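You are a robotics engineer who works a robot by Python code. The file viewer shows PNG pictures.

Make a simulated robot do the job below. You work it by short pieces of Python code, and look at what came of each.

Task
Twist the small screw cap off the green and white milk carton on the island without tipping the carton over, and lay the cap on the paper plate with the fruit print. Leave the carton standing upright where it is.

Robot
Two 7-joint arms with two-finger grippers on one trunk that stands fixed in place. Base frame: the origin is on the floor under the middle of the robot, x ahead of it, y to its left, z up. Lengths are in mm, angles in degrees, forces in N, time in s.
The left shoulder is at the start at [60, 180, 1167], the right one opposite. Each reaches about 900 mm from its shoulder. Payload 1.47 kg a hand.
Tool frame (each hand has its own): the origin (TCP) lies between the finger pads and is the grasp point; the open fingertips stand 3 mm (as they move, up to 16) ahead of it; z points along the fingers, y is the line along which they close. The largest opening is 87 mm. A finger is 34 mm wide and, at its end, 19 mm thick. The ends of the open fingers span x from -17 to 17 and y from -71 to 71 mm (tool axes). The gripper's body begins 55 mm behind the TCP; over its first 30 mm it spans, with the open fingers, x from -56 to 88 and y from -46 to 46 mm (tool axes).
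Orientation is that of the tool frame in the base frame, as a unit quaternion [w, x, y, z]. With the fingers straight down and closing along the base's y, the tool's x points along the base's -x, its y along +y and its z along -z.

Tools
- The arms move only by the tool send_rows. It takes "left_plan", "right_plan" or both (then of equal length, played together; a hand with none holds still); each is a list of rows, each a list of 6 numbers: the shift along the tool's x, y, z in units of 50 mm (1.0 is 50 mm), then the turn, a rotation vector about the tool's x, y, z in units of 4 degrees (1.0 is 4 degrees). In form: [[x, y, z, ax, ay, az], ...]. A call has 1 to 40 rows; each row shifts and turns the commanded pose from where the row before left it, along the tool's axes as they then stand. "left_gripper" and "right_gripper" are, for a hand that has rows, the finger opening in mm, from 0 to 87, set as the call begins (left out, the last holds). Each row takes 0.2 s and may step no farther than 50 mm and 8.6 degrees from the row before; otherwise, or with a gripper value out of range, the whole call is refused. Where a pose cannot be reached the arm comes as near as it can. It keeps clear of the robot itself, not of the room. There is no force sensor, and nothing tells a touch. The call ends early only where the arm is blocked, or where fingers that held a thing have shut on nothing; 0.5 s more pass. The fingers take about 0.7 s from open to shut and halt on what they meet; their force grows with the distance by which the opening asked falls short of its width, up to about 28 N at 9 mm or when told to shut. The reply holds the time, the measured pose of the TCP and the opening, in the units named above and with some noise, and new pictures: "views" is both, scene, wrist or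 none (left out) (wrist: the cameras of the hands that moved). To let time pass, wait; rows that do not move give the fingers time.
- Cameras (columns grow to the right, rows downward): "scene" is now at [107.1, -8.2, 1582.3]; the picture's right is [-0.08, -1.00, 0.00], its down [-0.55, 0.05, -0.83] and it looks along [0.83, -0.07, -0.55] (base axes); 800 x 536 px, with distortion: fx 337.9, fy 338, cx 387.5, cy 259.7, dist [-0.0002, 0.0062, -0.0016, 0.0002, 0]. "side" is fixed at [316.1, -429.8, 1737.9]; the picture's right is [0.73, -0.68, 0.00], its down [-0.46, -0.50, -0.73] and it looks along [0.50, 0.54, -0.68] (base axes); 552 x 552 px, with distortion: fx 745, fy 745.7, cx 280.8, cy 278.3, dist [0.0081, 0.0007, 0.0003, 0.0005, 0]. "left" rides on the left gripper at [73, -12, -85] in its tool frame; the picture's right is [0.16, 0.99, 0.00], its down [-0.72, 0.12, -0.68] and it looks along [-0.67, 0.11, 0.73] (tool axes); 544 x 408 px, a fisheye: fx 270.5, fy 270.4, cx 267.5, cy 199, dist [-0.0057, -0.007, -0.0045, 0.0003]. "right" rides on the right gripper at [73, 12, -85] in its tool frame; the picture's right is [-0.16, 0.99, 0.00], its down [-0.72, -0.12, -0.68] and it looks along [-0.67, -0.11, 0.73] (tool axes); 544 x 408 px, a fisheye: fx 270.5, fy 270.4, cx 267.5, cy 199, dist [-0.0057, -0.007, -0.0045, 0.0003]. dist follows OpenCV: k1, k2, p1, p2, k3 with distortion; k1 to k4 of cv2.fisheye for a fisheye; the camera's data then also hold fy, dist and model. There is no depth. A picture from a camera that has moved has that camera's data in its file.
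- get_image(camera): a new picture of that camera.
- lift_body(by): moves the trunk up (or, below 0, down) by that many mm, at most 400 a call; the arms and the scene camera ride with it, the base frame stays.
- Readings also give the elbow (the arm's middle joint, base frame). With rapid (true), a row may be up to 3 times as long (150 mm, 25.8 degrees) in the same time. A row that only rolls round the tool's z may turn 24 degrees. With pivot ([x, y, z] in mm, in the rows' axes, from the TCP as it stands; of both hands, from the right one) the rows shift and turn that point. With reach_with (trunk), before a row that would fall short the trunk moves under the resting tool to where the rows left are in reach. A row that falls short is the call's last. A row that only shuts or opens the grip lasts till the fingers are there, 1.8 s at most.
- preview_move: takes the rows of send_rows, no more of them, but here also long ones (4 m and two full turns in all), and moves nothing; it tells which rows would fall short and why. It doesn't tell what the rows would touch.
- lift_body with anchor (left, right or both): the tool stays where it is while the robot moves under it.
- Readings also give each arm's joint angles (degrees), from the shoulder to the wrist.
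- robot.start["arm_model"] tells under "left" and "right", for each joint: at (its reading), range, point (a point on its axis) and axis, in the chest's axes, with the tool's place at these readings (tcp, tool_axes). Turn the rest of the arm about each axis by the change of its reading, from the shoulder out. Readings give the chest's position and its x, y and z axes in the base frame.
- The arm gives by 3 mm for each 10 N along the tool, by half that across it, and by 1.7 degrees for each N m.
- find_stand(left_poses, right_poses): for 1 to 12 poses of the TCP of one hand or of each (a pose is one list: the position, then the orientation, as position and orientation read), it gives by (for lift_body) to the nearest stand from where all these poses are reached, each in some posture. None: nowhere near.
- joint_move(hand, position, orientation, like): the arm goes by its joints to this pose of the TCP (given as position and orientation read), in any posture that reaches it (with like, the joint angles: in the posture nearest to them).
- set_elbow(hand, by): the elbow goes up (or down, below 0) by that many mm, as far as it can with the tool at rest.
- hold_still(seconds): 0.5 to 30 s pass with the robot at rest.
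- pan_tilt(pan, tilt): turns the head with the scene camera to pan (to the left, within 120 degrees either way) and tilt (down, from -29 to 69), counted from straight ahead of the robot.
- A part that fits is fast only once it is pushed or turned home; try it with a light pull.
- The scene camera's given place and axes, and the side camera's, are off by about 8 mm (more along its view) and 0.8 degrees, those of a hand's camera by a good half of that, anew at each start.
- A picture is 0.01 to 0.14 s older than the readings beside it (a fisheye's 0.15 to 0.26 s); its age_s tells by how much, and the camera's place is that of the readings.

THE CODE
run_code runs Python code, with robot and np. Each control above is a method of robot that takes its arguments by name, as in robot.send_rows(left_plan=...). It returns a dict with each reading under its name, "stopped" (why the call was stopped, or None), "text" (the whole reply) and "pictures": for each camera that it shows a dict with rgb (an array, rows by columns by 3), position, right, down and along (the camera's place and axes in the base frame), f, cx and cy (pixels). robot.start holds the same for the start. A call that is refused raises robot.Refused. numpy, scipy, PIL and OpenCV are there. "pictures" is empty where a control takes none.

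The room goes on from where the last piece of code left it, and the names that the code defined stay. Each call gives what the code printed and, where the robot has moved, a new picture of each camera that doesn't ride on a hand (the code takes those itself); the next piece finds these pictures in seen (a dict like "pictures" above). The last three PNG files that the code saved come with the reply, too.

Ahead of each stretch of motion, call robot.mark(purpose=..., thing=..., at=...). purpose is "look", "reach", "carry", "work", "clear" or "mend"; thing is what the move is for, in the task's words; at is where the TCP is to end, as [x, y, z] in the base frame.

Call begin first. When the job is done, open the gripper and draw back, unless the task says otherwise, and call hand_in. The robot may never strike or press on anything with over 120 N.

Request:
begin()

```text
The code runs in /workdir/runs/start0.
t: 0.0
left_position: [421.3, 196.3, 1326.7]
left_orientation: [0.0, 0.0, 1.0, -0.001]
left_grip_width: 86.7
left_joint angles: [-15.2, 0.2, 1.0, 100.6, -19.3, 85.3, 18.8]
left_elbow: [94.4, 291.1, 1512.9]
right_position: [411.7, -215.4, 1313.7]
right_orientation: [0.0, 0.0, 1.0, 0.0]
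right_grip_width: 86.7
right_joint angles: [-5.5, -2.0, 7.5, 104.3, -19.4, 82.8, 16.3]
right_elbow: [85.2, -301.1, 1512.5]
trunk travel left (down, up): [-166.0, 64.0]
chest position: [30.2, -0.3, 1166.1]
chest axes: [[1.0, -0.0002, 0.0], [0.0002, 1.0, 0.0], [0.0, 0.0, 1.0]]
head pan, tilt: [-4.8, 33.6]
at 0 s; pictures: scene, side
```

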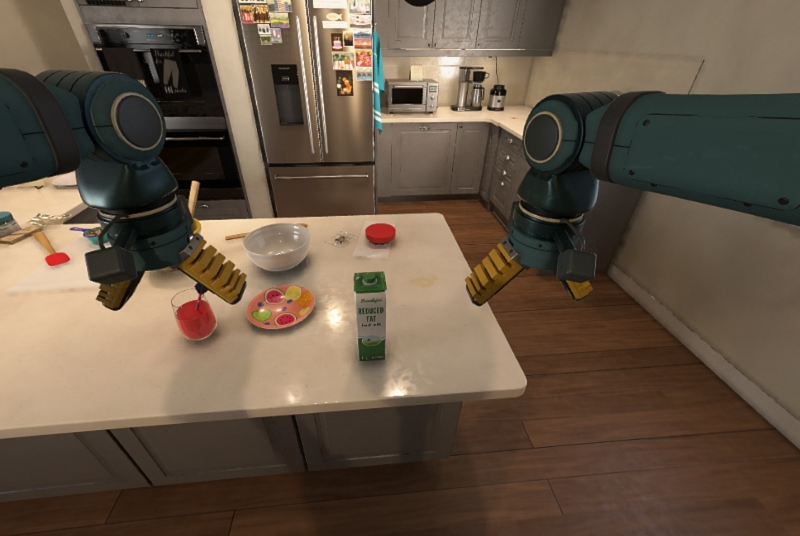

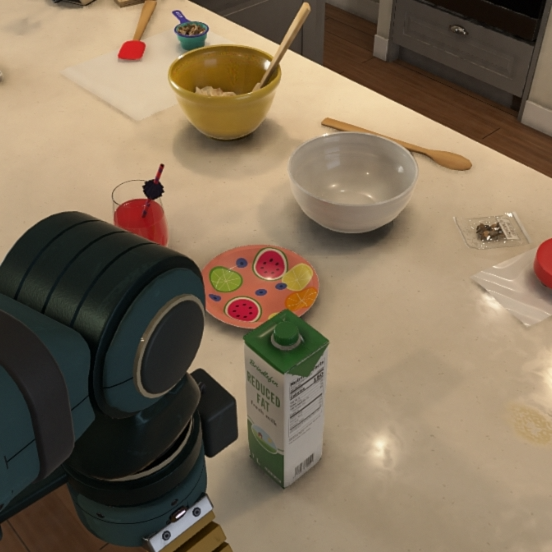

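```python
import cv2, json
from PIL import Image
from scipy.spatial.transform import Rotation as Rot
S=robot.start
print(S.keys())
print(S['text'])
for k,v in S['pictures'].items():
    print(k,{a:(b if a!='rgb' else b.shape) for a,b in v.items()})
print(S['arm_model'])
def crop(p,x0,y0,x1,y1,s,name):
    im=Image.fromarray(p['rgb'][y0:y1,x0:x1]).resize(((x1-x0)*s,(y1-y0)*s),Image.BICUBIC); im.save(name)
crop(S['pictures']['scene'],330,255,410,370,8,'a.png')
crop(S['pictures']['side'],220,290,360,500,5,'b.png')
for c in ['left','right']:
    r=robot.get_image(camera=c)
    globals()['p_'+c]=r['pictures'][c]
Image.fromarray(np.hstack([p_left['rgb'],p_right['rgb']])).save('c.png')
print({a:(b if a!='rgb' else b.shape) for a,b in p_left.items()})
```

```text
dict_keys(['stopped', 'text', 't', 'left_position', 'left_orientation', 'left_grip_width', 'left_joint angles', 'left_elbow', 'right_position', 'right_orientation', 'right_grip_width', 'right_joint angles', 'right_elbow', 'trunk travel left (down, up)', 'chest position', 'chest axes', 'head pan, tilt', 'pictures', 'arm_model'])
t: 0.0
left_position: [421.3, 196.3, 1326.7]
left_orientation: [0.0, 0.0, 1.0, -0.001]
left_grip_width: 86.7
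left_joint angles: [-15.2, 0.2, 1.0, 100.6, -19.3, 85.3, 18.8]
left_elbow: [94.4, 291.1, 1512.9]
right_position: [411.7, -215.4, 1313.7]
right_orientation: [0.0, 0.0, 1.0, 0.0]
right_grip_width: 86.7
right_joint angles: [-5.5, -2.0, 7.5, 104.3, -19.4, 82.8, 16.3]
right_elbow: [85.2, -301.1, 1512.5]
trunk travel left (down, up): [-166.0, 64.0]
chest position: [30.2, -0.3, 1166.1]
chest axes: [[1.0, -0.0002, 0.0], [0.0002, 1.0, 0.0], [0.0, 0.0, 1.0]]
head pan, tilt: [-4.8, 33.6]
scene {'position': array([ 107.1,   -8.2, 1582.3]), 'right': array([-0.0841, -0.9965,  0.    ]), 'down': array([-0.5513,  0.0465, -0.833 ]), 'along': array([ 0.8301, -0.0701, -0.5532]), 'f': 337.9, 'cx': 387.5, 'cy': 259.7, 'fy': 338.0, 'dist': array([-0.0002,  0.0062, -0.0016,  0.0002,  0.    ]), 'model': 'radial', 'age_s': 0.07, 'rgb': (536, 800, 3)}
right {'position': array([ 338.2, -204.4, 1396.3]), 'right': array([ 1.591e-01,  9.873e-01, -2.000e-04]), 'down': array([ 0.7236, -0.1165,  0.6804]), 'along': array([ 0.6717, -0.1084, -0.7328]), 'f': 270.5, 'cx': 267.5, 'cy': 199.0, 'fy': 270.4, 'dist': array([-0.0057, -0.007 , -0.0045,  0.0003]), 'model': 'fisheye', 'age_s': 0.208, 'rgb': (408, 544, 3)}
left {'position': array([ 348.1,  185.3, 1413.1]), 'right': array([-1.573e-01,  9.876e-01, -5.000e-04]), 'down': array([0.7242, 0.1156, 0.6797]), 'along': array([ 0.6713,  0.1066, -0.7334]), 'f': 270.5, 'cx': 267.5, 'cy': 199.0, 'fy': 270.4, 'dist': array([-0.0057, -0.007 , -0.0045,  0.0003]), 'model': 'fisheye', 'age_s': 0.188, 'rgb': (408, 544, 3)}
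side {'position': array([ 316.1, -429.8, 1737.9]), 'right': array([ 0.7303, -0.6832,  0.    ]), 'down': array([-0.4639, -0.4959, -0.7341]), 'along': array([ 0.5015,  0.5361, -0.6791]), 'f': 745.0, 'cx': 280.8, 'cy': 278.3, 'fy': 745.7, 'dist': array([0.0081, 0.0007, 0.0003, 0.0005, 0.    ]), 'model': 'radial', 'age_s': 0.063, 'rgb': (552, 552, 3)}
{'left': {'at': [-15.19, 0.17, 0.96, 100.6, -19.3, 85.31, 18.77], 'range': [[-129.0, 129.0], [-84.0, 118.0], [-147.0, 147.0], [2.0, 147.0], [-164.0, 164.0], [-115.0, 115.0], [-172.0, 172.0]], 'point': [[30.0, 122.9, -155.6], [30.0, 179.7, 0.0], [30.3, 217.1, 102.6], [67.1, 294.4, 345.5], [175.3, 270.7, 372.0], [390.9, 197.4, 353.3], [390.9, 197.4, 283.3]], 'axis': [[0.0, 0.3429, 0.9394], [0.2621, 0.9065, -0.3309], [-0.0029, -0.3421, -0.9397], [0.2782, 0.9023, -0.3294], [-0.9436, 0.3209, 0.0819], [0.3219, 0.9468, 0.0], [0.0001, 0.0, 1.0]], 'slides': [False, False, False, False, False, False, False], 'tcp': [390.9, 197.4, 160.9], 'tool_axes': [[-1.0, 0.0002, 0.0001], [0.0002, 1.0, 0.0], [-0.0001, 0.0, -1.0]]}, 'right': {'at': [-5.46, -1.95, 7.52, 104.26, -19.42, 82.78, 16.31], 'range': [[-129.0, 129.0], [-84.0, 118.0], [-147.0, 147.0], [2.0, 147.0], [-164.0, 164.0], [-115.0, 115.0], [-172.0, 172.0]], 'point': [[30.0, -122.9, -155.6], [30.0, -179.7, 0.0], [26.3, -217.5, 102.4], [54.2, -298.1, 345.4], [164.4, -278.9, 367.0], [381.9, -215.3, 338.3], [381.9, -215.3, 268.3]], 'axis': [[0.0, 0.3429, -0.9394], [-0.0952, 0.9351, 0.3413], [-0.0339, -0.3458, 0.9377], [-0.2245, 0.9169, 0.33], [0.9523, 0.2783, -0.1256], [-0.2805, 0.9598, 0.0001], [0.0, 0.0002, -1.0]], 'slides': [False, False, False, False, False, False, False], 'tcp': [381.9, -215.3, 145.9], 'tool_axes': [[-1.0, 0.0003, 0.0], [0.0003, 1.0, 0.0001], [0.0, 0.0002, -1.0]]}}
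{'position': array([ 348.1,  185.3, 1413.1]), 'right': array([-1.573e-01,  9.876e-01, -5.000e-04]), 'down': array([0.7242, 0.1156, 0.6797]), 'along': array([ 0.6713,  0.1066, -0.7334]), 'f': 270.5, 'cx': 267.5, 'cy': 199.0, 'fy': 270.4, 'dist': array([-0.0057, -0.007 , -0.0045,  0.0003]), 'model': 'fisheye', 'age_s': 0.188, 'rgb': (408, 544, 3)}
at 0 s; pictures: a.png, b.png, c.png
```

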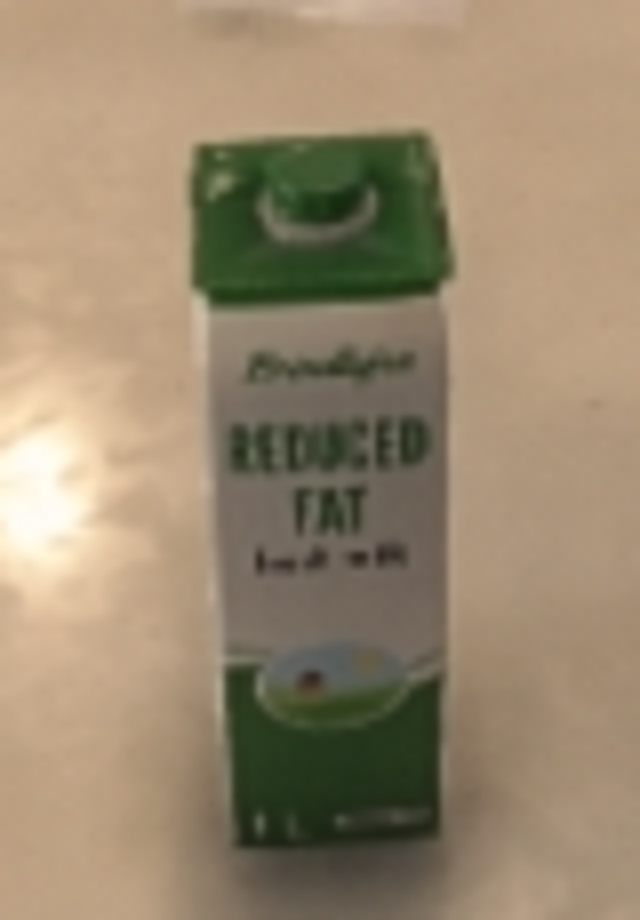

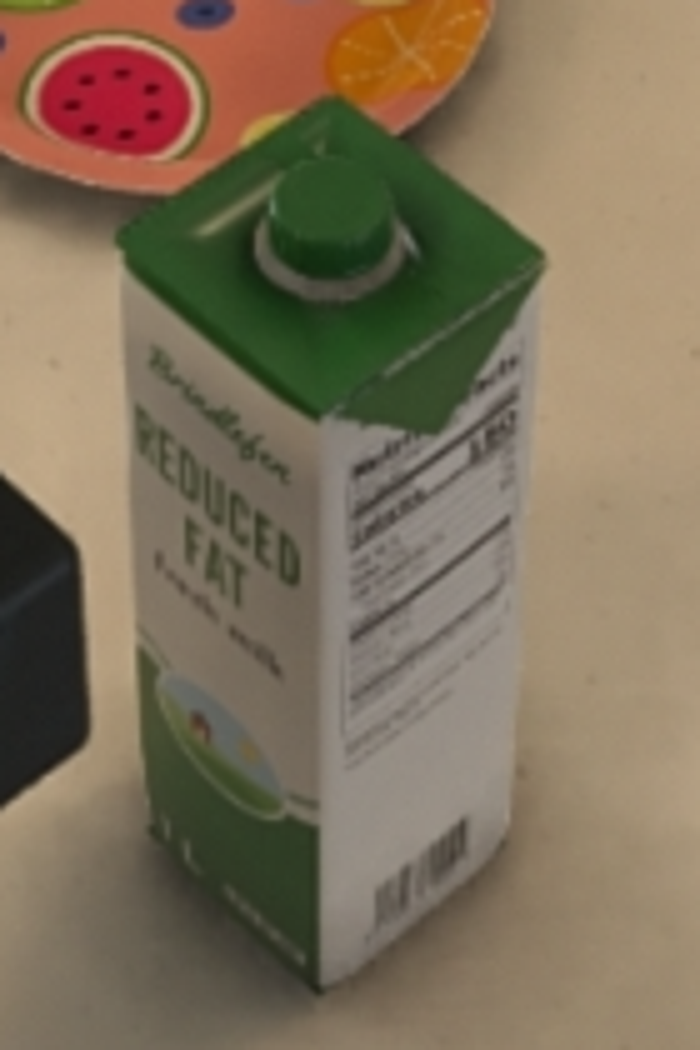

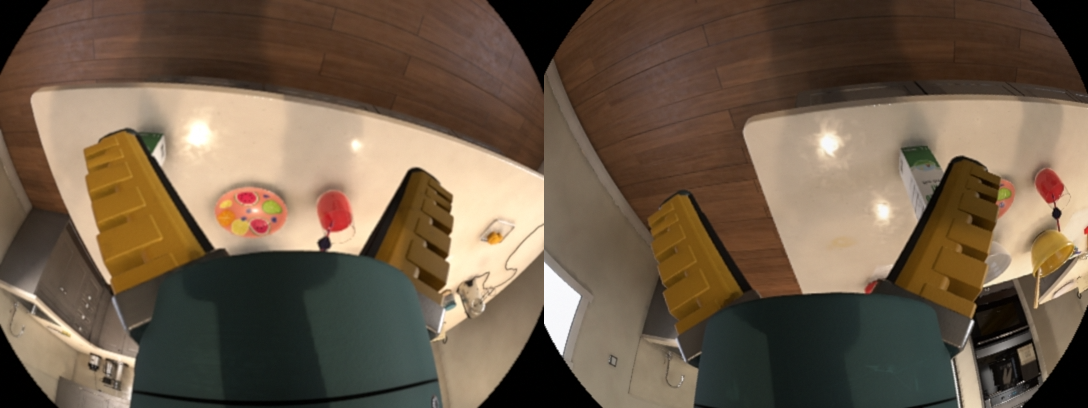

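```python
def Kof(p): return np.array([[p['f'],0,p['cx']],[0,p['fy'],p['cy']],[0,0,1.]])
def Rc(p): return np.array([p['right'],p['down'],p['along']]).T
def ray(p,uv):
    a=np.array(uv,float).reshape(1,1,2)
    if p['model']=='fisheye': n=cv2.fisheye.undistortPoints(a,Kof(p),np.array(p['dist'],float))
    else: n=cv2.undistortPoints(a,Kof(p),np.array(p['dist'],float))
    d=Rc(p)@np.array([n[0,0,0],n[0,0,1],1]); return np.array(p['position']),d/np.linalg.norm(d)
def proj(p,X):
    X=np.atleast_2d(np.array(X,float)); c=(X-p['position'])@Rc(p)
    if p['model']=='fisheye': u,_=cv2.fisheye.projectPoints(c.reshape(-1,1,3),np.zeros(3),np.zeros(3),Kof(p),np.array(p['dist'],float))
    else: u,_=cv2.projectPoints(c.reshape(-1,1,3),np.zeros(3),np.zeros(3),Kof(p),np.array(p['dist'],float))
    return u.reshape(-1,2)
def tri(*obs):
    A=np.zeros((3,3));b=np.zeros(3);rs=[ray(p,uv) for p,uv in obs]
    for o,d in rs:
        M=np.eye(3)-np.outer(d,d);A+=M;b+=M@o
    X=np.linalg.solve(A,b)
    return X.round(1),[round(np.linalg.norm(np.cross(X-o,d)),1) for o,d in rs]
def onz(p,uv,z):
    o,d=ray(p,uv);return (o+d*(z-o[2])/d[2]).round(1)
sc=S['pictures']['scene'];sd=S['pictures']['side']
A=lambda x,y:(330+x/8-.5,255+y/8-.5)
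B=lambda x,y:(220+x/5-.5,290+y/5-.5)
for n,a,b in [('cap',(316,163),(331,193)),('top FL',(196,286),(118,240)),('top FR',(450,278),(325,415)),('top BR',(430,133),(545,260)),('top BL',(195,146),(333,96)),('bot FL',(235,848),(148,830)),('bot FR',(438,838),(320,993))]:
    print(n,tri((sc,A(*a)),(sd,B(*b))))
print('melon near',tri((sc,(286,319.5)),(sd,(242.5,309.5))))
print('melon far',tri((sc,(274,296)),(sd,(270,264))))
print('lime',tri((sc,(262,315)),(sd,(226,279))))
crop(sc,160,215,330,350,6,'a.png')
crop(sd,190,230,340,340,6,'b.png')
crop(p_right,330,130,430,240,8,'c.png')
```

```text
cap (array([ 707.4,  -19.4, 1142. ]), [np.float64(2.4), np.float64(2.4)])
top FL (array([ 673.5,   13.7, 1127.1]), [np.float64(3.4), np.float64(3.4)])
top FR (array([ 673.2,  -54.1, 1125.8]), [np.float64(3.2), np.float64(3.2)])
top BR (array([ 740.5,  -54. , 1125.1]), [np.float64(3.8), np.float64(3.8)])
top BL (array([ 740. ,   14.3, 1125.9]), [np.float64(2.9), np.float64(2.9)])
bot FL (array([673.8,  13.2, 900.4]), [np.float64(4.8), np.float64(4.8)])
bot FR (array([675.9, -51. , 895.8]), [np.float64(5.0), np.float64(5.0)])
melon near (array([842.5, 221.9, 900. ]), [np.float64(1.8), np.float64(1.8)])
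melon far (array([950.1, 275. , 899.7]), [np.float64(4.0), np.float64(4.0)])
lime (array([870.5, 296.2, 897.6]), [np.float64(1.5), np.float64(1.5)])
at 0 s; pictures: a.png, b.png, c.png
```

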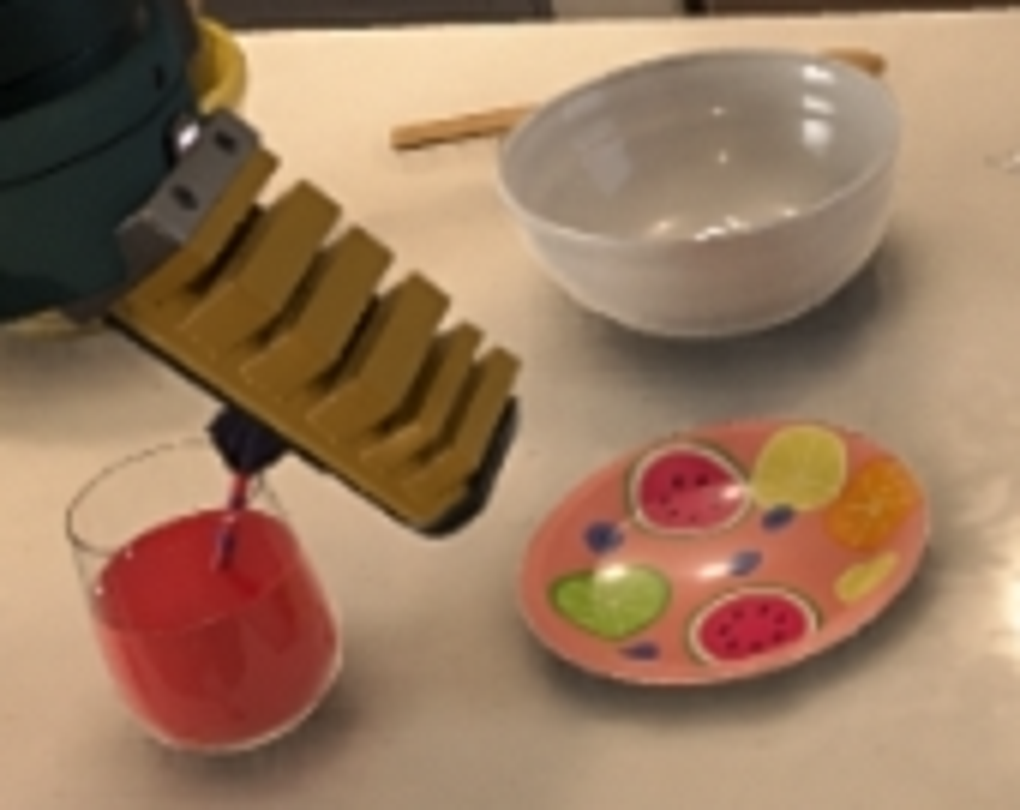

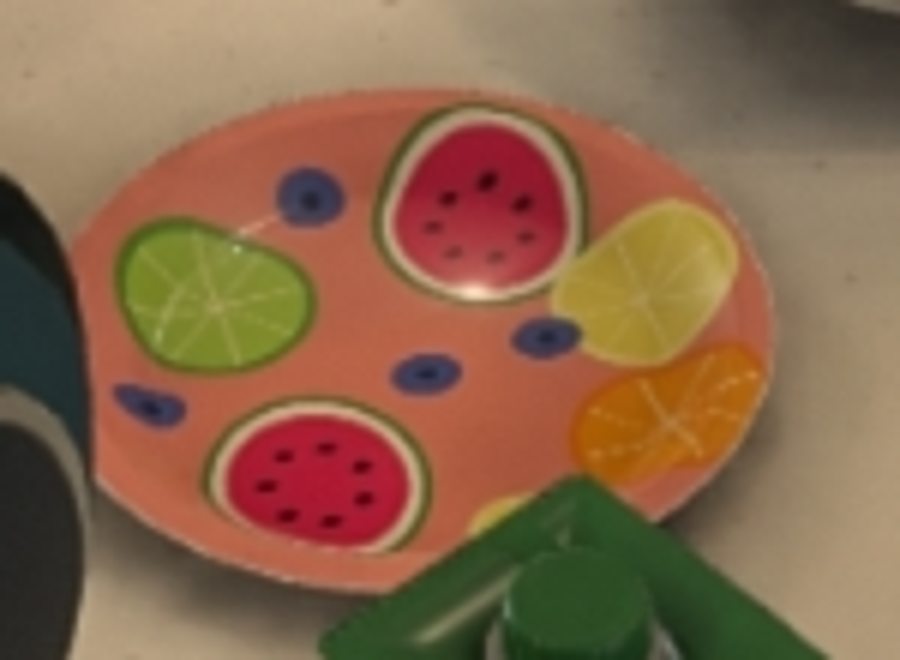

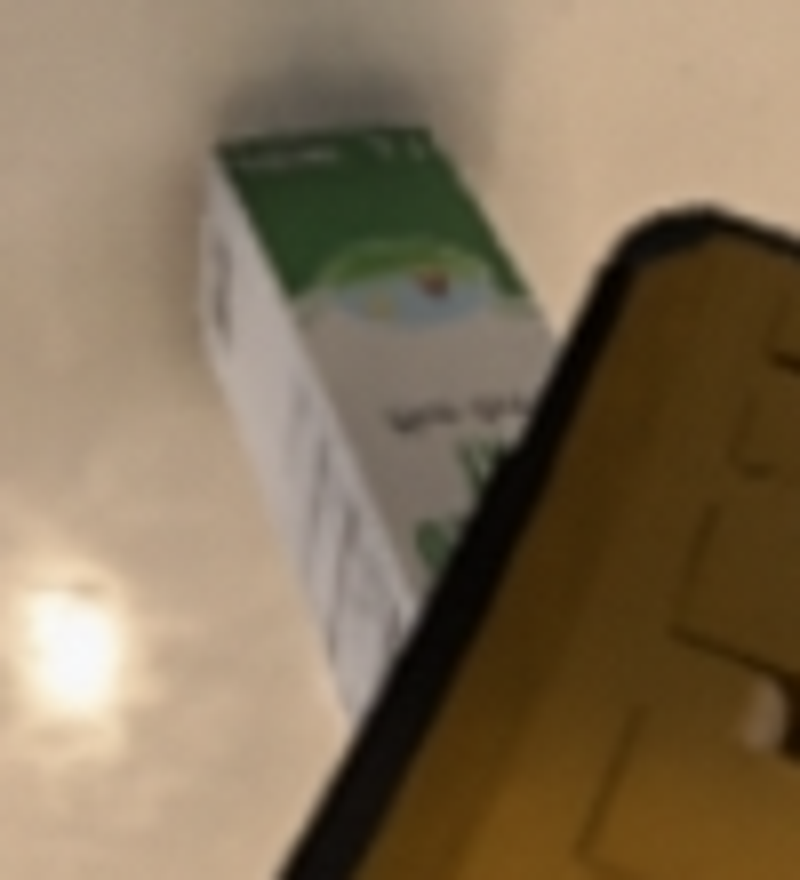

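```python
def onpl(p,uv,ax,v):
    o,d=ray(p,uv);return (o+d*(v-o[ax])/d[ax]).round(1)
C=lambda x,y:(160+x/6-.5,215+y/6-.5)
for q in [(108,322),(270,440),(425,535),(465,525)]:
    print(q,onpl(sc,C(*q),0,404.3)-np.array(S['left_position']))
for q in [(515,410),(518,358),(275,155)]:
    print(q,onpl(sc,C(*q),0,438.3)-np.array(S['left_position']))
print(proj(sc,S['left_position']),proj(sc,S['right_position']))
D=lambda x,y:(190+x/6-.5,230+y/6-.5)
for n,a,b in [('bb mid',(744,563),(426,373)),('bb right',(777,518),(547,338)),('bb far',(603,538),(310,199)),('bb near',(641,652),(150,407)),('lime',(609,603),(215,308)),('melon near',(755,630),(316,484)),('melon far',(688,491),(478,222)),('orange',(876,503),(668,422)),('lemon',(800,470),(646,298))]:
    print(n,tri((sc,C(*a)),(sd,D(*b))))
def circ(P):
    P=np.array(P)[:,:2];s=np.linalg.lstsq(np.c_[2*P,np.ones(len(P))],(P**2).sum(1),rcond=None)[0];r=np.sqrt(s[2]+s[0]**2+s[1]**2);return s[:2].round(1),round(r,1),(np.linalg.norm(P-s[:2],axis=1)-r).round(1)
for z in [900,910,920]:
    print(z,circ([onz(sd,D(*q),z) for q in [(80,240),(200,140),(420,88),(620,135),(740,230),(775,320),(740,440),(660,520),(350,592),(200,555),(100,480)]]),circ([onz(sc,C(*q),z) for q in [(520,590),(560,505),(660,440),(780,418),(890,450),(930,520),(880,605),(780,665),(660,684),(560,655)]]))
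crop(p_left,0,80,544,408,2,'a.png')
crop(p_right,0,80,544,408,2,'b.png')
crop(sc,450,190,620,320,6,'c.png')
```

```text
(108, 322) [-17.  -16.2  58.9]
(270, 440) [-17.  -34.8  32.4]
(425, 535) [-17.  -55.5   8.9]
(465, 525) [-17.  -63.1  10.7]
(515, 410) [ 17.  -63.4  11.3]
(518, 358) [ 17.  -66.8  23.8]
(275, 155) [ 17.  -34.9  70.8]
[[186.95481195 302.38406236]] [[534.43475668 297.1192836 ]]
bb mid (array([894.9, 237.7, 895.7]), [np.float64(3.2), np.float64(3.2)])
bb right (array([930. , 226.9, 894.1]), [np.float64(3.5), np.float64(3.5)])
bb far (array([916.5, 311. , 898.6]), [np.float64(3.2), np.float64(3.2)])
bb near (array([827. , 272.6, 903.1]), [np.float64(3.2), np.float64(3.2)])
lime (array([870.5, 298.2, 895.1]), [np.float64(3.8), np.float64(3.8)])
melon near (array([843.2, 223.5, 898.3]), [np.float64(2.8), np.float64(2.8)])
melon far (array([946.1, 272.8, 899.9]), [np.float64(5.5), np.float64(5.5)])
orange (array([924.9, 174.1, 904. ]), [np.float64(4.3), np.float64(4.3)])
lemon (array([958.4, 217.3, 900.3]), [np.float64(5.4), np.float64(5.4)])
900 (array([897.7, 247.5]), np.float64(100.0), array([-0.6, -0.4,  1.2, -0.5,  0. ,  0.3, -0.6, -0.2,  0.3,  0.9, -0.4])) (array([912.1, 249.3]), np.float64(100.1), array([-0.1, -1.6,  0.4,  1.1, -0.4,  0.5, -1.6,  0.2,  1. ,  0.5]))
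910 (array([890.8, 239.4]), np.float64(98.8), array([-0.7, -0.3,  1.3, -0.5, -0. ,  0.2, -0.6, -0.2,  0.3,  0.9, -0.4])) (array([900.3, 245.5]), np.float64(98.6), array([-0.1, -1.6,  0.4,  1.1, -0.4,  0.5, -1.6,  0.3,  0.9,  0.4]))
920 (array([883.8, 231.4]), np.float64(97.6), array([-0.6, -0.4,  1.2, -0.5,  0.1,  0.3, -0.6, -0.3,  0.3,  0.9, -0.4])) (array([888.5, 241.7]), np.float64(97.1), array([-0.1, -1.5,  0.4,  1.1, -0.4,  0.5, -1.5,  0.3,  0.9,  0.5]))
at 0 s; pictures: a.png, b.png, c.png
```

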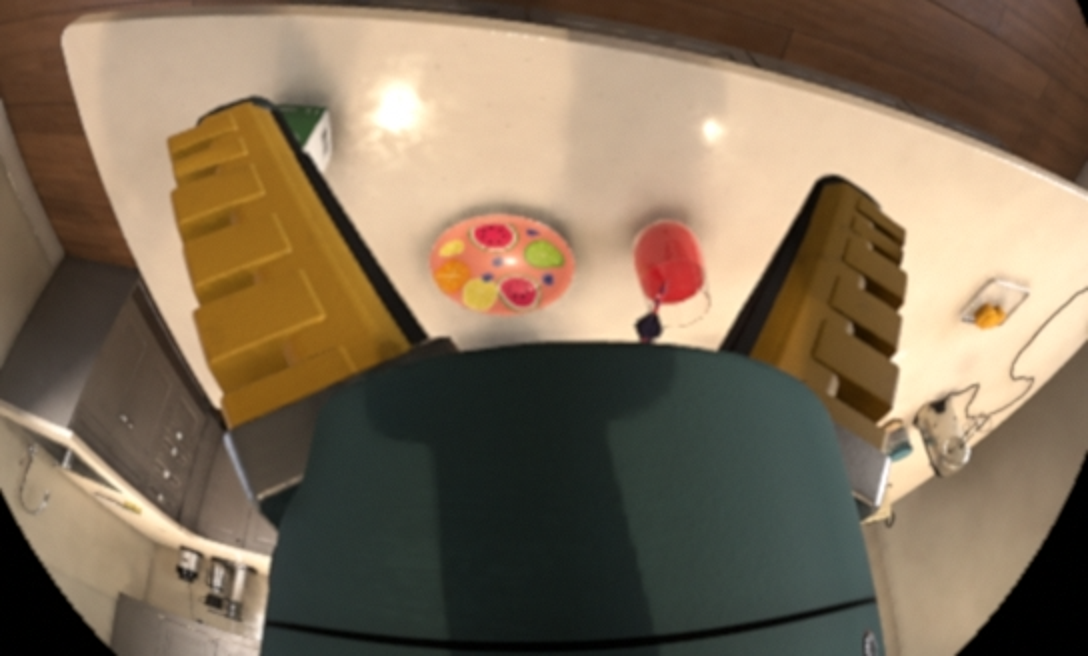

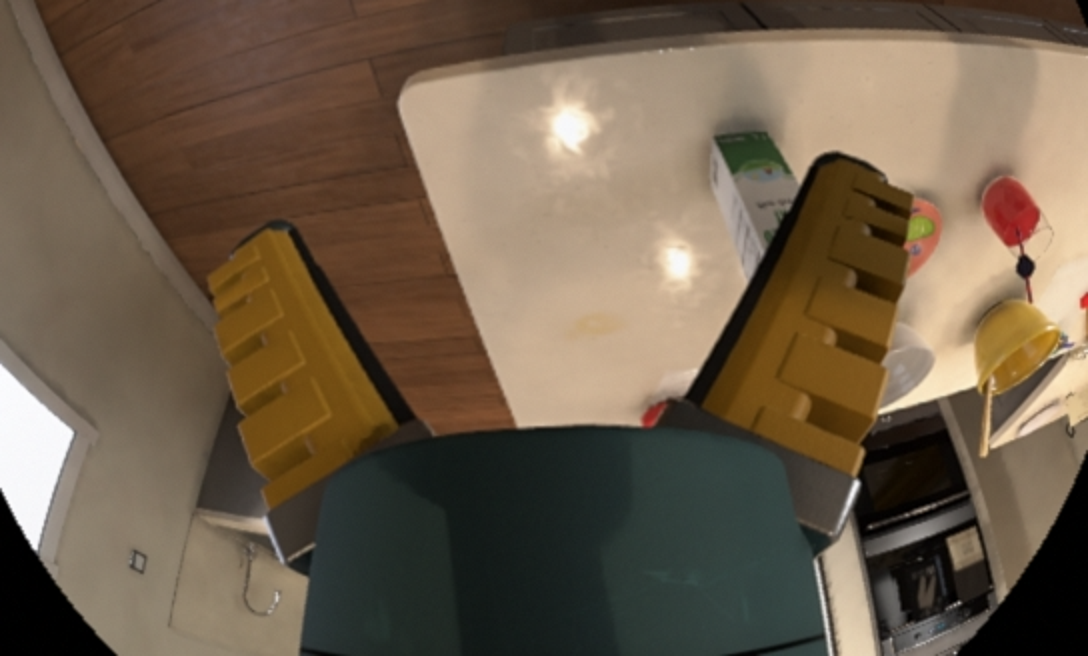

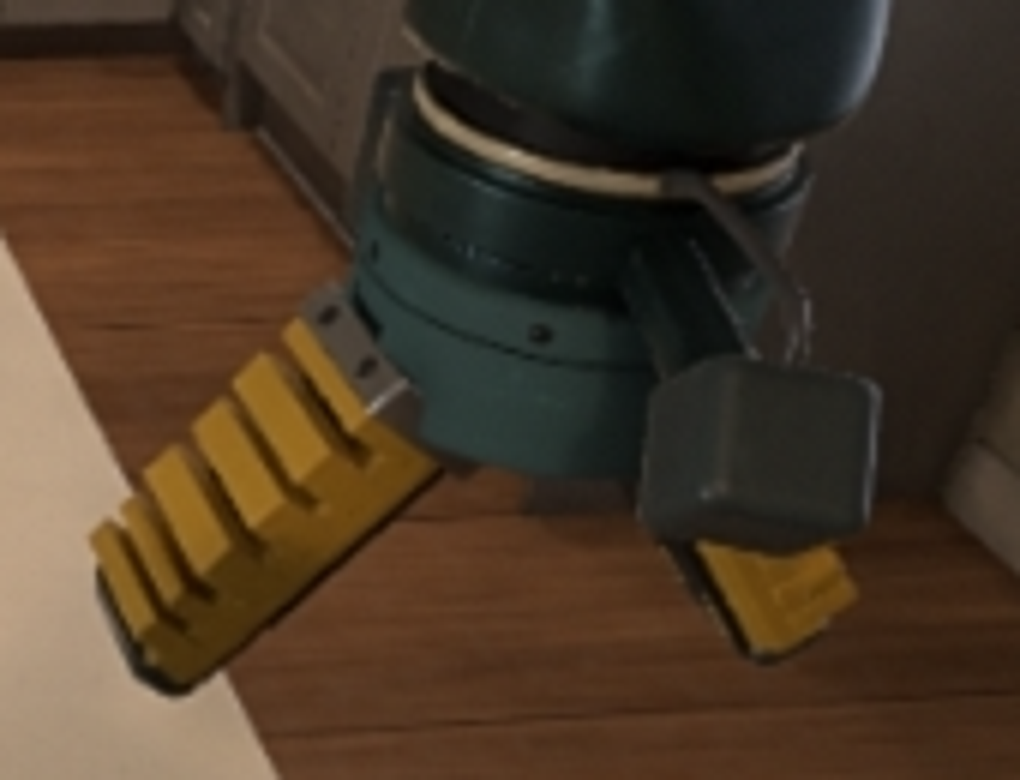

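```python
def toolcam(h):
    s=1 if h=='left' else -1
    p=dict(p_left)
    p['position']=np.array([73,-12*s,-85.]);p['right']=np.array([.158*s,.9874,0]);p['down']=np.array([-.724,.116*s,-.68]);p['along']=np.array([-.6715,.1075*s,.733])
    return p
tl,tr=toolcam('left'),toolcam('right')
E=lambda x,y:(x/2-.5,80+y/2-.5)
print('left cam')
for q in [(410,345),(340,225),(270,110),(255,98),(168,140),(750,352),(785,270),(820,188),(830,177),(905,235)]: print(q,onpl(tl,E(*q),0,17))
print('right cam')
for q in [(400,425),(290,235),(278,222),(207,280),(700,405),(820,165),(832,153),(912,197)]: print(q,onpl(tr,E(*q),0,17))
def Rq(q): return Rot.from_quat([q[1],q[2],q[3],q[0]])
def qR(R): x,y,z,w=R.as_quat();return [w,x,y,z]
DOWN=Rq([0,0,1,0])
def ori(tilt=0,az=0,roll=0):
    # fingers lean from straight down toward azimuth az; roll = ccw seen from above/behind
    return Rot.from_euler('z',az,degrees=True)*Rot.from_euler('y',-tilt,degrees=True)*Rot.from_euler('z',roll,degrees=True)*DOWN
pose=lambda p,R:[float(v) for v in list(p)+qR(R)]
print(ori(60).as_matrix().round(2))
for t in [30,35,40,45,50,55]:
    for x in [865,890]:
        print(t,x,robot.find_stand(left_poses=[pose([x-8,240,912],ori(t,4))])['text'])
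print(robot.find_stand(left_poses=[pose([707,-20,1145],ori()),pose([707,-20,1185],ori())],right_poses=[pose([680,-20,1040],ori(70))])['text'])
```

```text
left cam
(410, 345) [ 17.  -19.  -46.1]
(340, 225) [ 17.  -33.3 -25.9]
(270, 110) [ 17.  -58.1   5.5]
(255, 98) [ 17.  -63.7  10. ]
(168, 140) [ 17.  -76.2  -7.7]
(750, 352) [ 17.   28.4 -42.6]
(785, 270) [ 17.   41.2 -24.3]
(820, 188) [17.  62.6  4.4]
(830, 177) [17.  68.6 10.3]
(905, 235) [17.  83.5 -7.8]
right cam
(400, 425) [ 17.  -14.  -54.7]
(290, 235) [ 17.  -44.2 -14.7]
(278, 222) [ 17. -49. -10.]
(207, 280) [ 17.  -60.7 -24.6]
(700, 405) [ 17.   22.2 -55.3]
(820, 165) [ 17.   53.8 -13.3]
(832, 153) [ 17.   57.8 -10.1]
(912, 197) [ 17.   67.9 -24.4]
[[-0.5   0.    0.87]
 [ 0.    1.    0.  ]
 [-0.87  0.   -0.5 ]]
30 865 by: None
30 890 by: None
35 865 by: None
35 890 by: None
40 865 by: None
40 890 by: None
45 865 by: -100.0
45 890 by: None
50 865 by: -100.0
50 890 by: None
55 865 by: -100.0
55 890 by: -100.0
by: None
at 0 s; pictures: scene, side
```

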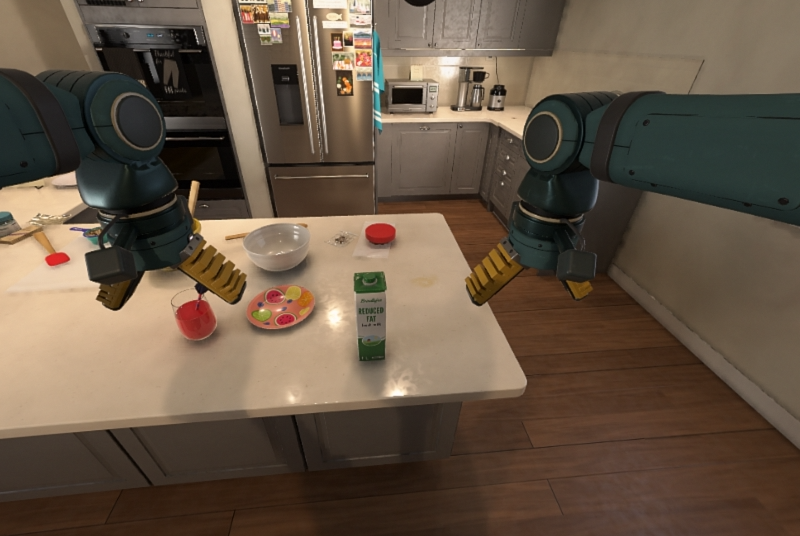

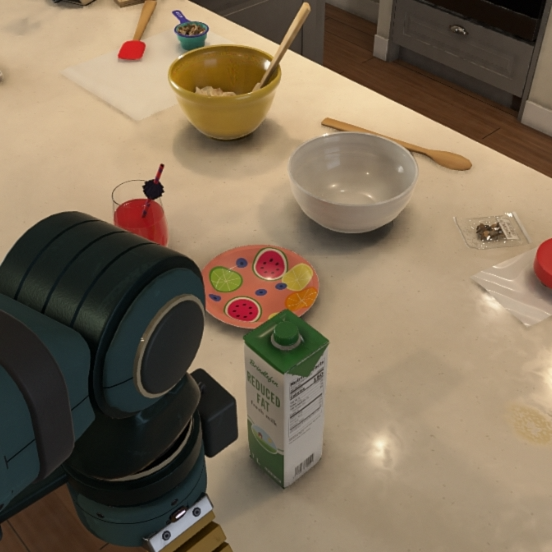

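```python
for z in [1140,1150,1170,1185]:
    print('L',z,robot.find_stand(left_poses=[pose([707,-20,z],ori())])['text'],'R',robot.find_stand(right_poses=[pose([707,-20,z],ori())])['text'])
for x in [700,690,680]:
    print('Lx',x,robot.find_stand(left_poses=[pose([x,-20,1150],ori())])['text'])
for t in [3,6,10]:
    print('Lt',t,robot.find_stand(left_poses=[pose([707,-20,1150],ori(t,-17))])['text'])
for t in [60,70,80,90]:
    print('Rhold',t,robot.find_stand(right_poses=[pose([690,-20,1040],ori(t))])['text'])
AM=S['arm_model']
def fk(h,q,chest):
    m=AM[h];R=np.eye(3);t=np.zeros(3);pts=[]
    for i in range(7):
        a=np.array(m['axis'][i]);a/=np.linalg.norm(a);p=np.array(m['point'][i])
        pts.append(R@p+t+chest)
        Ri=Rot.from_rotvec(a*np.radians(q[i]-m['at'][i])).as_matrix()
        t=t+R@(p-Ri@p);R=R@Ri
    return R@np.array(m['tcp'])+t+chest,Rot.from_matrix(R@np.array(m['tool_axes']).T),np.array(pts)
for e in [2,5,10,15,20,25,30,40]:
    q=list(AM['left']['at']);q[3]=e;_,_,P=fk('left',q,np.zeros(3));print(e,np.linalg.norm(P[5]-P[1]))
def rows(p0,R0,poses):
    out=[];p=np.array(p0,float);R=R0
    for p1,R1 in poses:
        d=R.inv().apply(np.array(p1)-p)/50;r=np.degrees((R.inv()*R1).as_rotvec())/4
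        out.append([float(v) for v in list(d)+list(r)]);p=np.array(p1,float);R=R1
    return out
print(robot.preview_move(left_plan=rows(S['left_position'],Rq(S['left_orientation']),[([707,-20,1145],ori())]))['text'])
```

```text
L 1140 by: None R by: None
L 1150 by: None R by: None
L 1170 by: None R by: None
L 1185 by: None R by: None
Lx 700 by: None
Lx 690 by: None
Lx 680 by: None
Lt 3 by: None
Lt 6 by: None
Lt 10 by: 0.0
Rhold 60 by: 0.0
Rhold 70 by: 0.0
Rhold 80 by: 0.0
Rhold 90 by: 0.0
2 701.2189994077556
5 702.6242387020774
10 703.8975640947963
15 703.8330753352191
20 702.4308957579757
25 699.6937070813455
30 695.6267445681685
40 683.5371456405605
every row is in reach
at 0 s; pictures: scene, side
```

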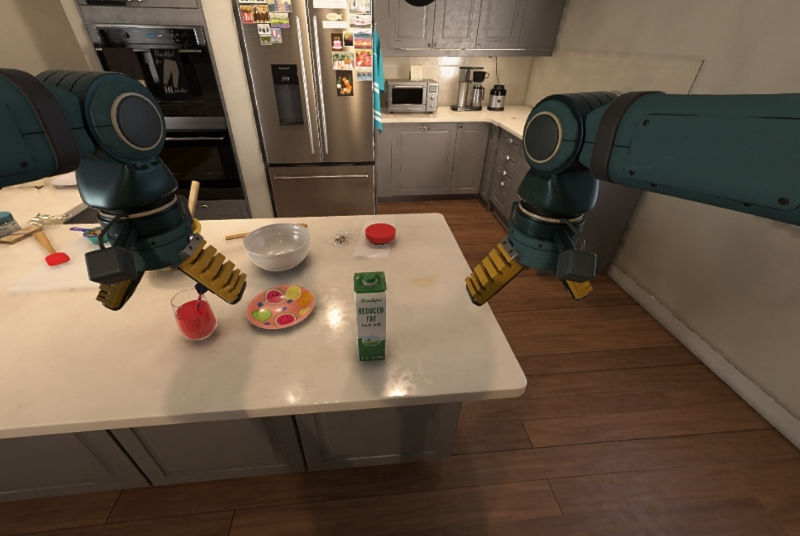

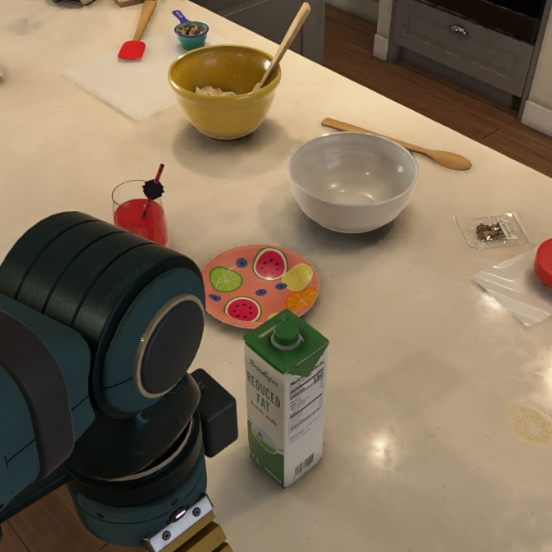

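```python
L0=(S['left_position'],Rq(S['left_orientation']));R0=(S['right_position'],Rq(S['right_orientation']))
for p in [[707,-20,1170],[707,-20,1200],[707,-20,1230],[715,-20,1145],[725,-20,1145],[735,-20,1145]]:
    print(p,robot.preview_move(left_plan=rows(*L0,[(p,ori())]))['text'])
for s in [1,-1]:
    print(s,robot.preview_move(left_plan=rows(*L0,[([707,-20,1145],ori(roll=s*r)) for r in range(0,231,10)]))['text'])
```

```text
[707, -20, 1170] every row is in reach
[707, -20, 1200] left hand would fall short: row 1 (row 1: the arm is stretched; short by 12.0 mm and 0.0 degrees; the last pose is in reach with the trunk moved by 50.0 mm; with reach_with the robot looks for a place from which the rows are in reach)
[707, -20, 1230] left hand would fall short: row 1 (row 1: the arm is stretched; short by 24.0 mm and 0.0 degrees; no clear posture reaches the last pose from here; it does with the tool turned by [0.0, -30.0, 0.0] degrees about the base axes; with reach_with the robot looks for a place from which the rows are in reach)
[715, -20, 1145] every row is in reach
[725, -20, 1145] left hand would fall short: row 1 (row 1: the arm is stretched; short by 13.0 mm and 0.0 degrees; the last pose is in reach with the trunk moved by 50.0 mm; with reach_with the robot looks for a place from which the rows are in reach)
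[735, -20, 1145] left hand would fall short: row 1 (row 1: the arm is stretched; short by 25.0 mm and 0.0 degrees; no clear posture reaches the last pose from here; it does with the tool turned by [0.0, -30.0, 0.0] degrees about the base axes; with reach_with the robot looks for a place from which the rows are in reach)
1 left hand would fall short: row 19, 20, 21, 22, 23, 24 (row 19: joint 7 at its end (1 is at the shoulder); short by 1.0 mm and 9.0 degrees; another posture of the arm reaches the last pose; with reach_with the robot looks for a place from which the rows are in reach)
-1 left hand would fall short: row 22, 23, 24 (row 22: joint 7 at its end (1 is at the shoulder); short by 1.0 mm and 4.0 degrees; another posture of the arm reaches the last pose; with reach_with the robot looks for a place from which the rows are in reach)
at 0 s; pictures: scene, side
```

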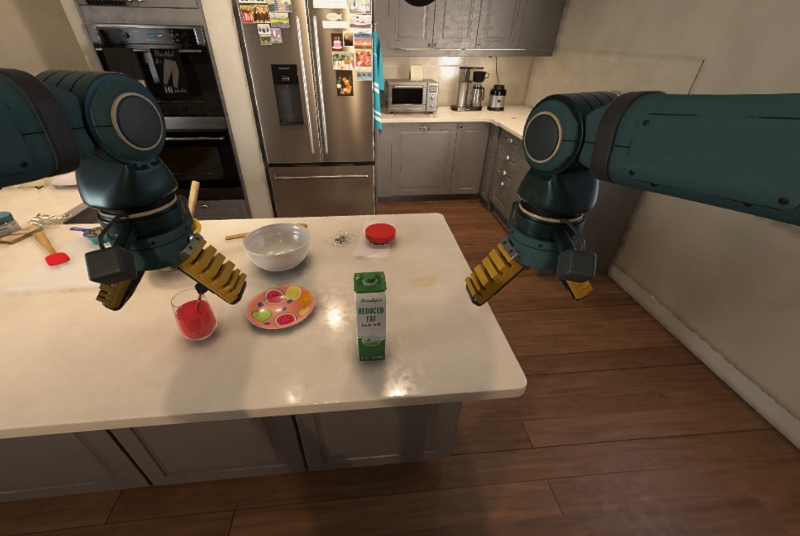

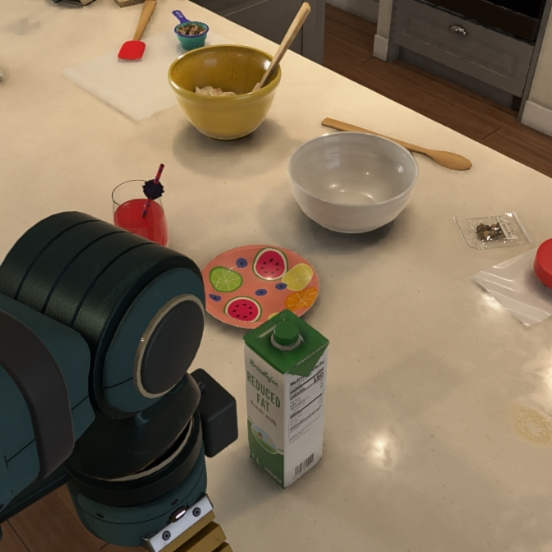

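```python
from scipy.spatial.transform import Slerp
robot.mark(purpose="reach",thing="screw cap of the milk carton",at=[707,-20,1147])
r=robot.lift_body(by=55);print(r['text'])
def cur(r,h): return np.array(r[h+'_position'],float),Rq(r[h+'_orientation'])
def ease(n,a=2):
    w=np.array([min(1,(i+1)/(a+1),(n-i)/(a+1)) for i in range(n)]);return np.cumsum(w)/w.sum()
def bez(P,s):
    P=[np.array(p,float) for p in P]
    while len(P)>1:P=[a*(1-s)+b*s for a,b in zip(P,P[1:])]
    return P[0]
def chk(pl):
    a=np.array(pl);return len(a),round(np.linalg.norm(a[:,:3],axis=1).max()*50,1),round(np.linalg.norm(a[:,3:],axis=1).max()*4,1)
Lc,Rc_=cur(r,'left'),cur(r,'right')
ss=ease(16)
Lp=[(bez([Lc[0],[560,110,1340],[665,15,1250]],s),ori(roll=-110*s)) for s in ss]
Rp=[(bez([Rc_[0],[500,-120,1150],[605,-20,1040]],s),ori(tilt=90*s)) for s in ss]
lp,rp=rows(*Lc,Lp),rows(*Rc_,Rp);print(chk(lp),chk(rp))
print(robot.preview_move(left_plan=lp,right_plan=rp)['text'])
print(robot.preview_move(right_plan=rp+[[0,0,1.5,0,0,0]])['text'])
V=[dict(r=S,pics={'left':p_left,'right':p_right,'scene':sc,'side':sd})]
def snap(r):
    d={c:robot.get_image(camera=c)['pictures'][c] for c in ['left','right','scene','side']}
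    V.append(dict(r=r,pics=d));return d
d=snap(r)
```

```text
t: 1.3
left_position: [421.0, 197.9, 1383.2]
left_orientation: [-0.001, 0.0, 1.0, -0.001]
left_grip_width: 86.7
left_joint angles: [-15.4, 0.2, 0.7, 100.6, -19.3, 85.4, 18.8]
left_elbow: [97.4, 291.5, 1564.3]
right_position: [412.3, -214.5, 1367.4]
right_orientation: [0.0, 0.0, 1.0, 0.0]
right_grip_width: 86.7
right_joint angles: [-4.8, -1.9, 8.1, 104.2, -19.4, 82.8, 16.3]
right_elbow: [83.8, -298.0, 1567.6]
trunk travel left (down, up): [-221.0, 9.0]
chest position: [30.9, 0.3, 1221.9]
chest axes: [[1.0, 0.0, -0.0003], [0.0, 1.0, 0.0], [0.0003, 0.0, 1.0]]
head pan, tilt: [-4.8, 33.6]
(16, np.float64(24.1), np.float64(7.9)) (16, np.float64(34.8), np.float64(6.4))
every row is in reach
every row is in reach
at 1 s; pictures: scene, side
```

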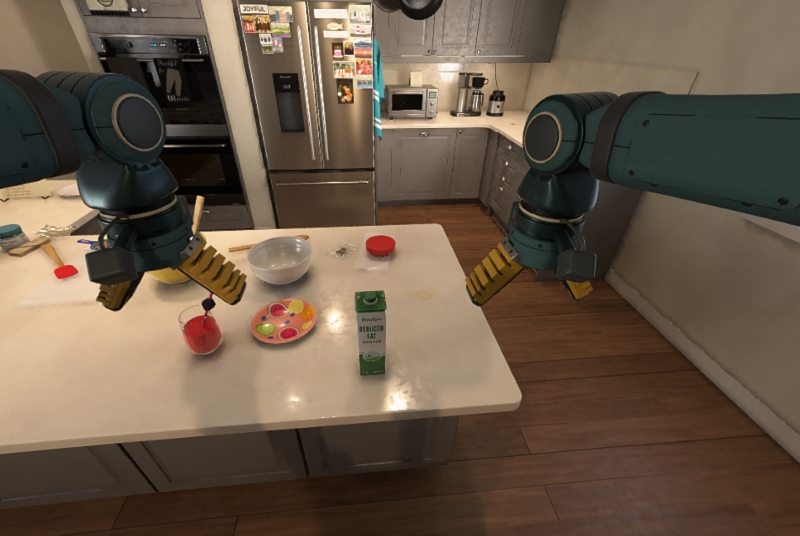

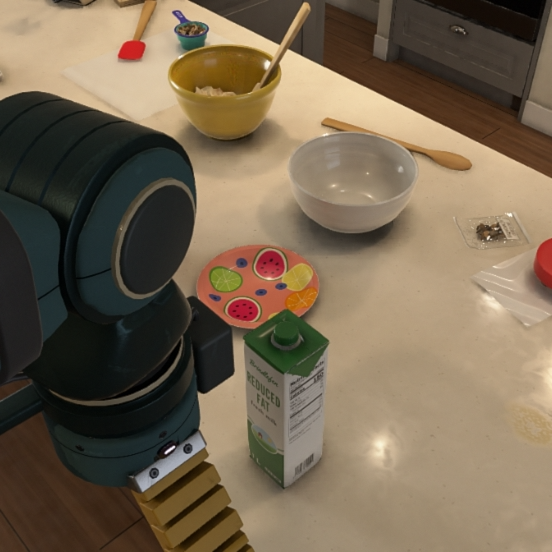

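```python
robot.mark(purpose="reach",thing="milk carton (right hand) and its screw cap (left hand)",at=[605,-20,1040])
r=robot.send_rows(left_plan=lp,right_plan=rp,left_gripper=52,right_gripper=87);print(r['text'])
Lc,Rc_=Lp[-1],Rp[-1]
d=snap(r)
crop(d['left'],0,0,544,408,2,'a.png');crop(d['right'],0,0,544,408,2,'b.png')
```

```text
t: 5.0
left_position: [663.7, 15.0, 1250.5]
left_orientation: [-0.003, 0.819, 0.574, 0.002]
left_grip_width: 53.3
left_joint angles: [-14.3, 53.2, 15.8, 50.8, -31.1, 87.0, -80.7]
left_elbow: [360.0, 161.3, 1429.6]
right_position: [602.1, -19.7, 1042.6]
right_orientation: [0.707, 0.001, 0.707, 0.002]
right_grip_width: 86.7
right_joint angles: [-17.8, 65.8, -3.8, 118.4, -163.9, 93.0, 164.6]
right_elbow: [391.4, -122.8, 1364.4]
left joints allow a turn about the tool's z of: [100.0, -280.0]
right joints allow a turn about the tool's z of: [10.0, -120.0]
trunk travel left (down, up): [-221.0, 9.0]
chest position: [30.5, 0.6, 1221.5]
chest axes: [[1.0, 0.0, 0.0001], [0.0, 1.0, -0.0002], [-0.0001, 0.0002, 1.0]]
head pan, tilt: [-4.8, 33.6]
at 5 s; pictures: scene, side, a.png, b.png
```

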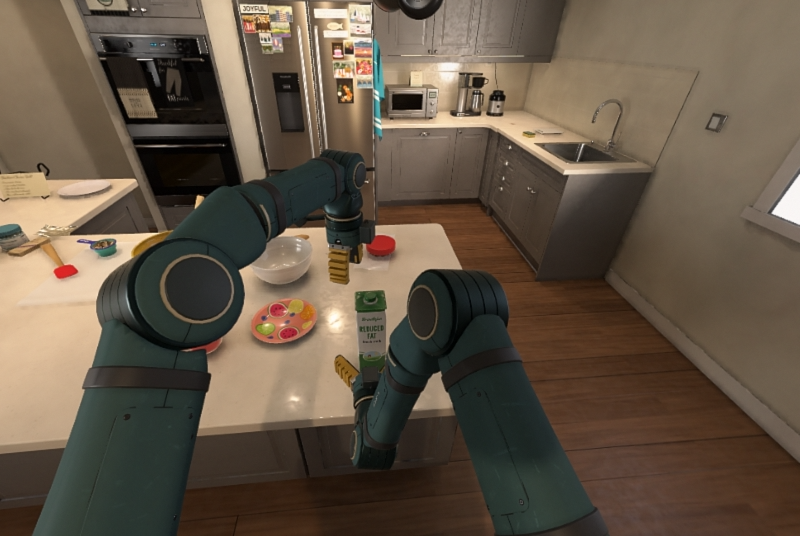

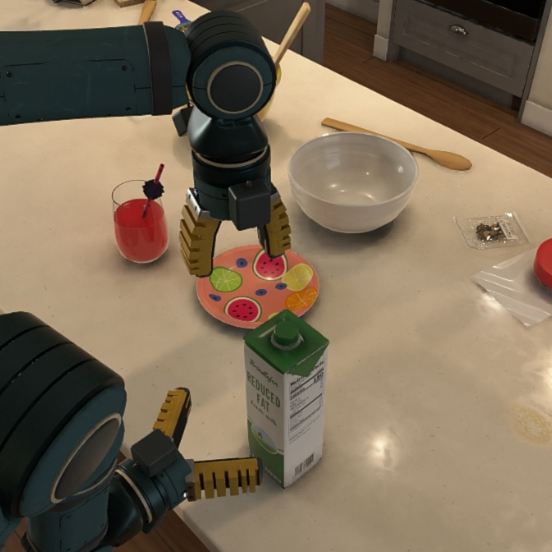

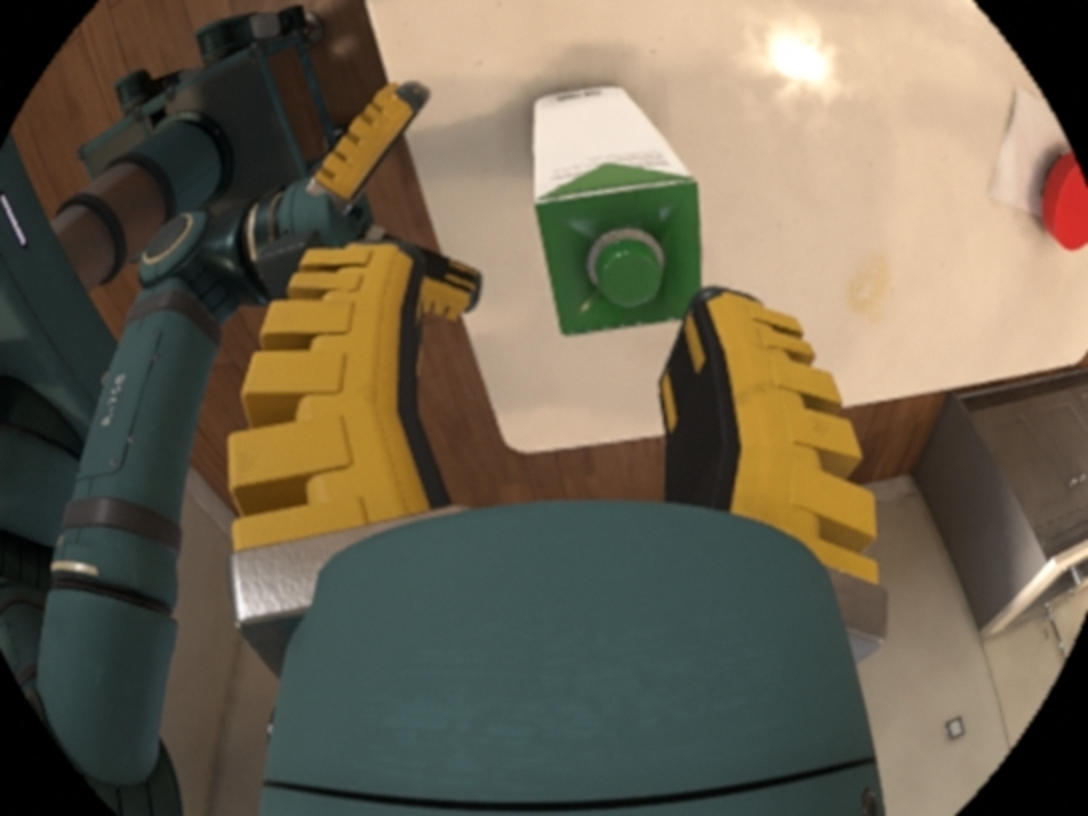

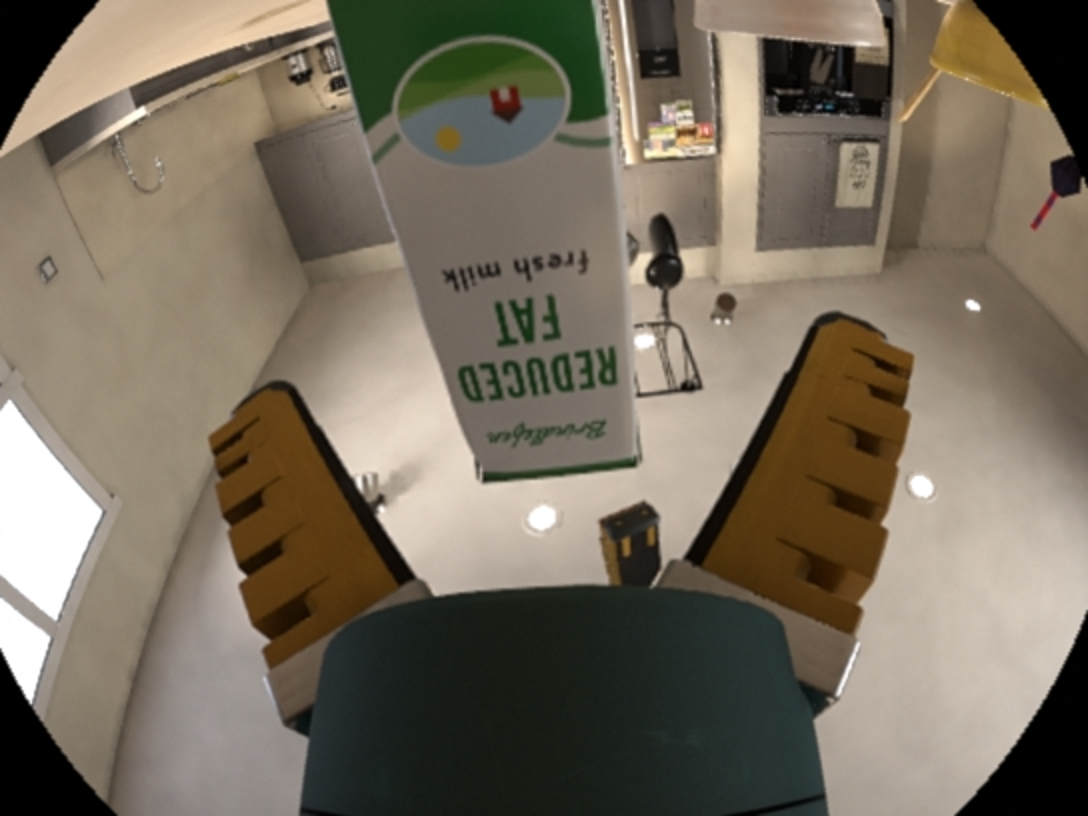

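```python
crop(d['left'],250,30,380,180,7,'a.png');crop(d['side'],140,300,340,510,5,'b.png');crop(d['side'],165,170,345,390,5,'c.png')
F=lambda x,y:(x/2-.5,y/2-.5)
print('cap',tri((d['left'],F(628,275)),(sd,B(331,193))),onz(d['left'],F(628,275),1142))
for q in [(536,204),(697,183),(563,335)]: print(onz(d['left'],F(*q),1126))
for q in [(480,481),(638,466),(328,10),(603,10),(400,240),(627,240)]: print(onpl(d['right'],F(*q),0,673.5))
print('house',tri((d['right'],F(506,103)),(sd,B(202,727)),(sc,A(309,683))))
```

```text
cap (array([ 697.3,  -24.8, 1147.5]), [np.float64(3.9), np.float64(3.9)]) [ 694.3  -25.8 1142. ]
[ 661.8    5.3 1126. ]
[ 729.1    4.8 1126. ]
[ 661.7  -62.9 1126. ]
[ 673.5  -65.4 1157. ]
[ 673.5    7.2 1158.7]
[673.5 -64.3 956.9]
[673.5   9.  974.2]
[ 673.5  -63.3 1034.6]
[ 673.5    8.3 1047.1]
house (array([660.3, -18.1, 992. ]), [np.float64(3.8), np.float64(6.9), np.float64(8.4)])
at 5 s; pictures: a.png, b.png, c.png
```

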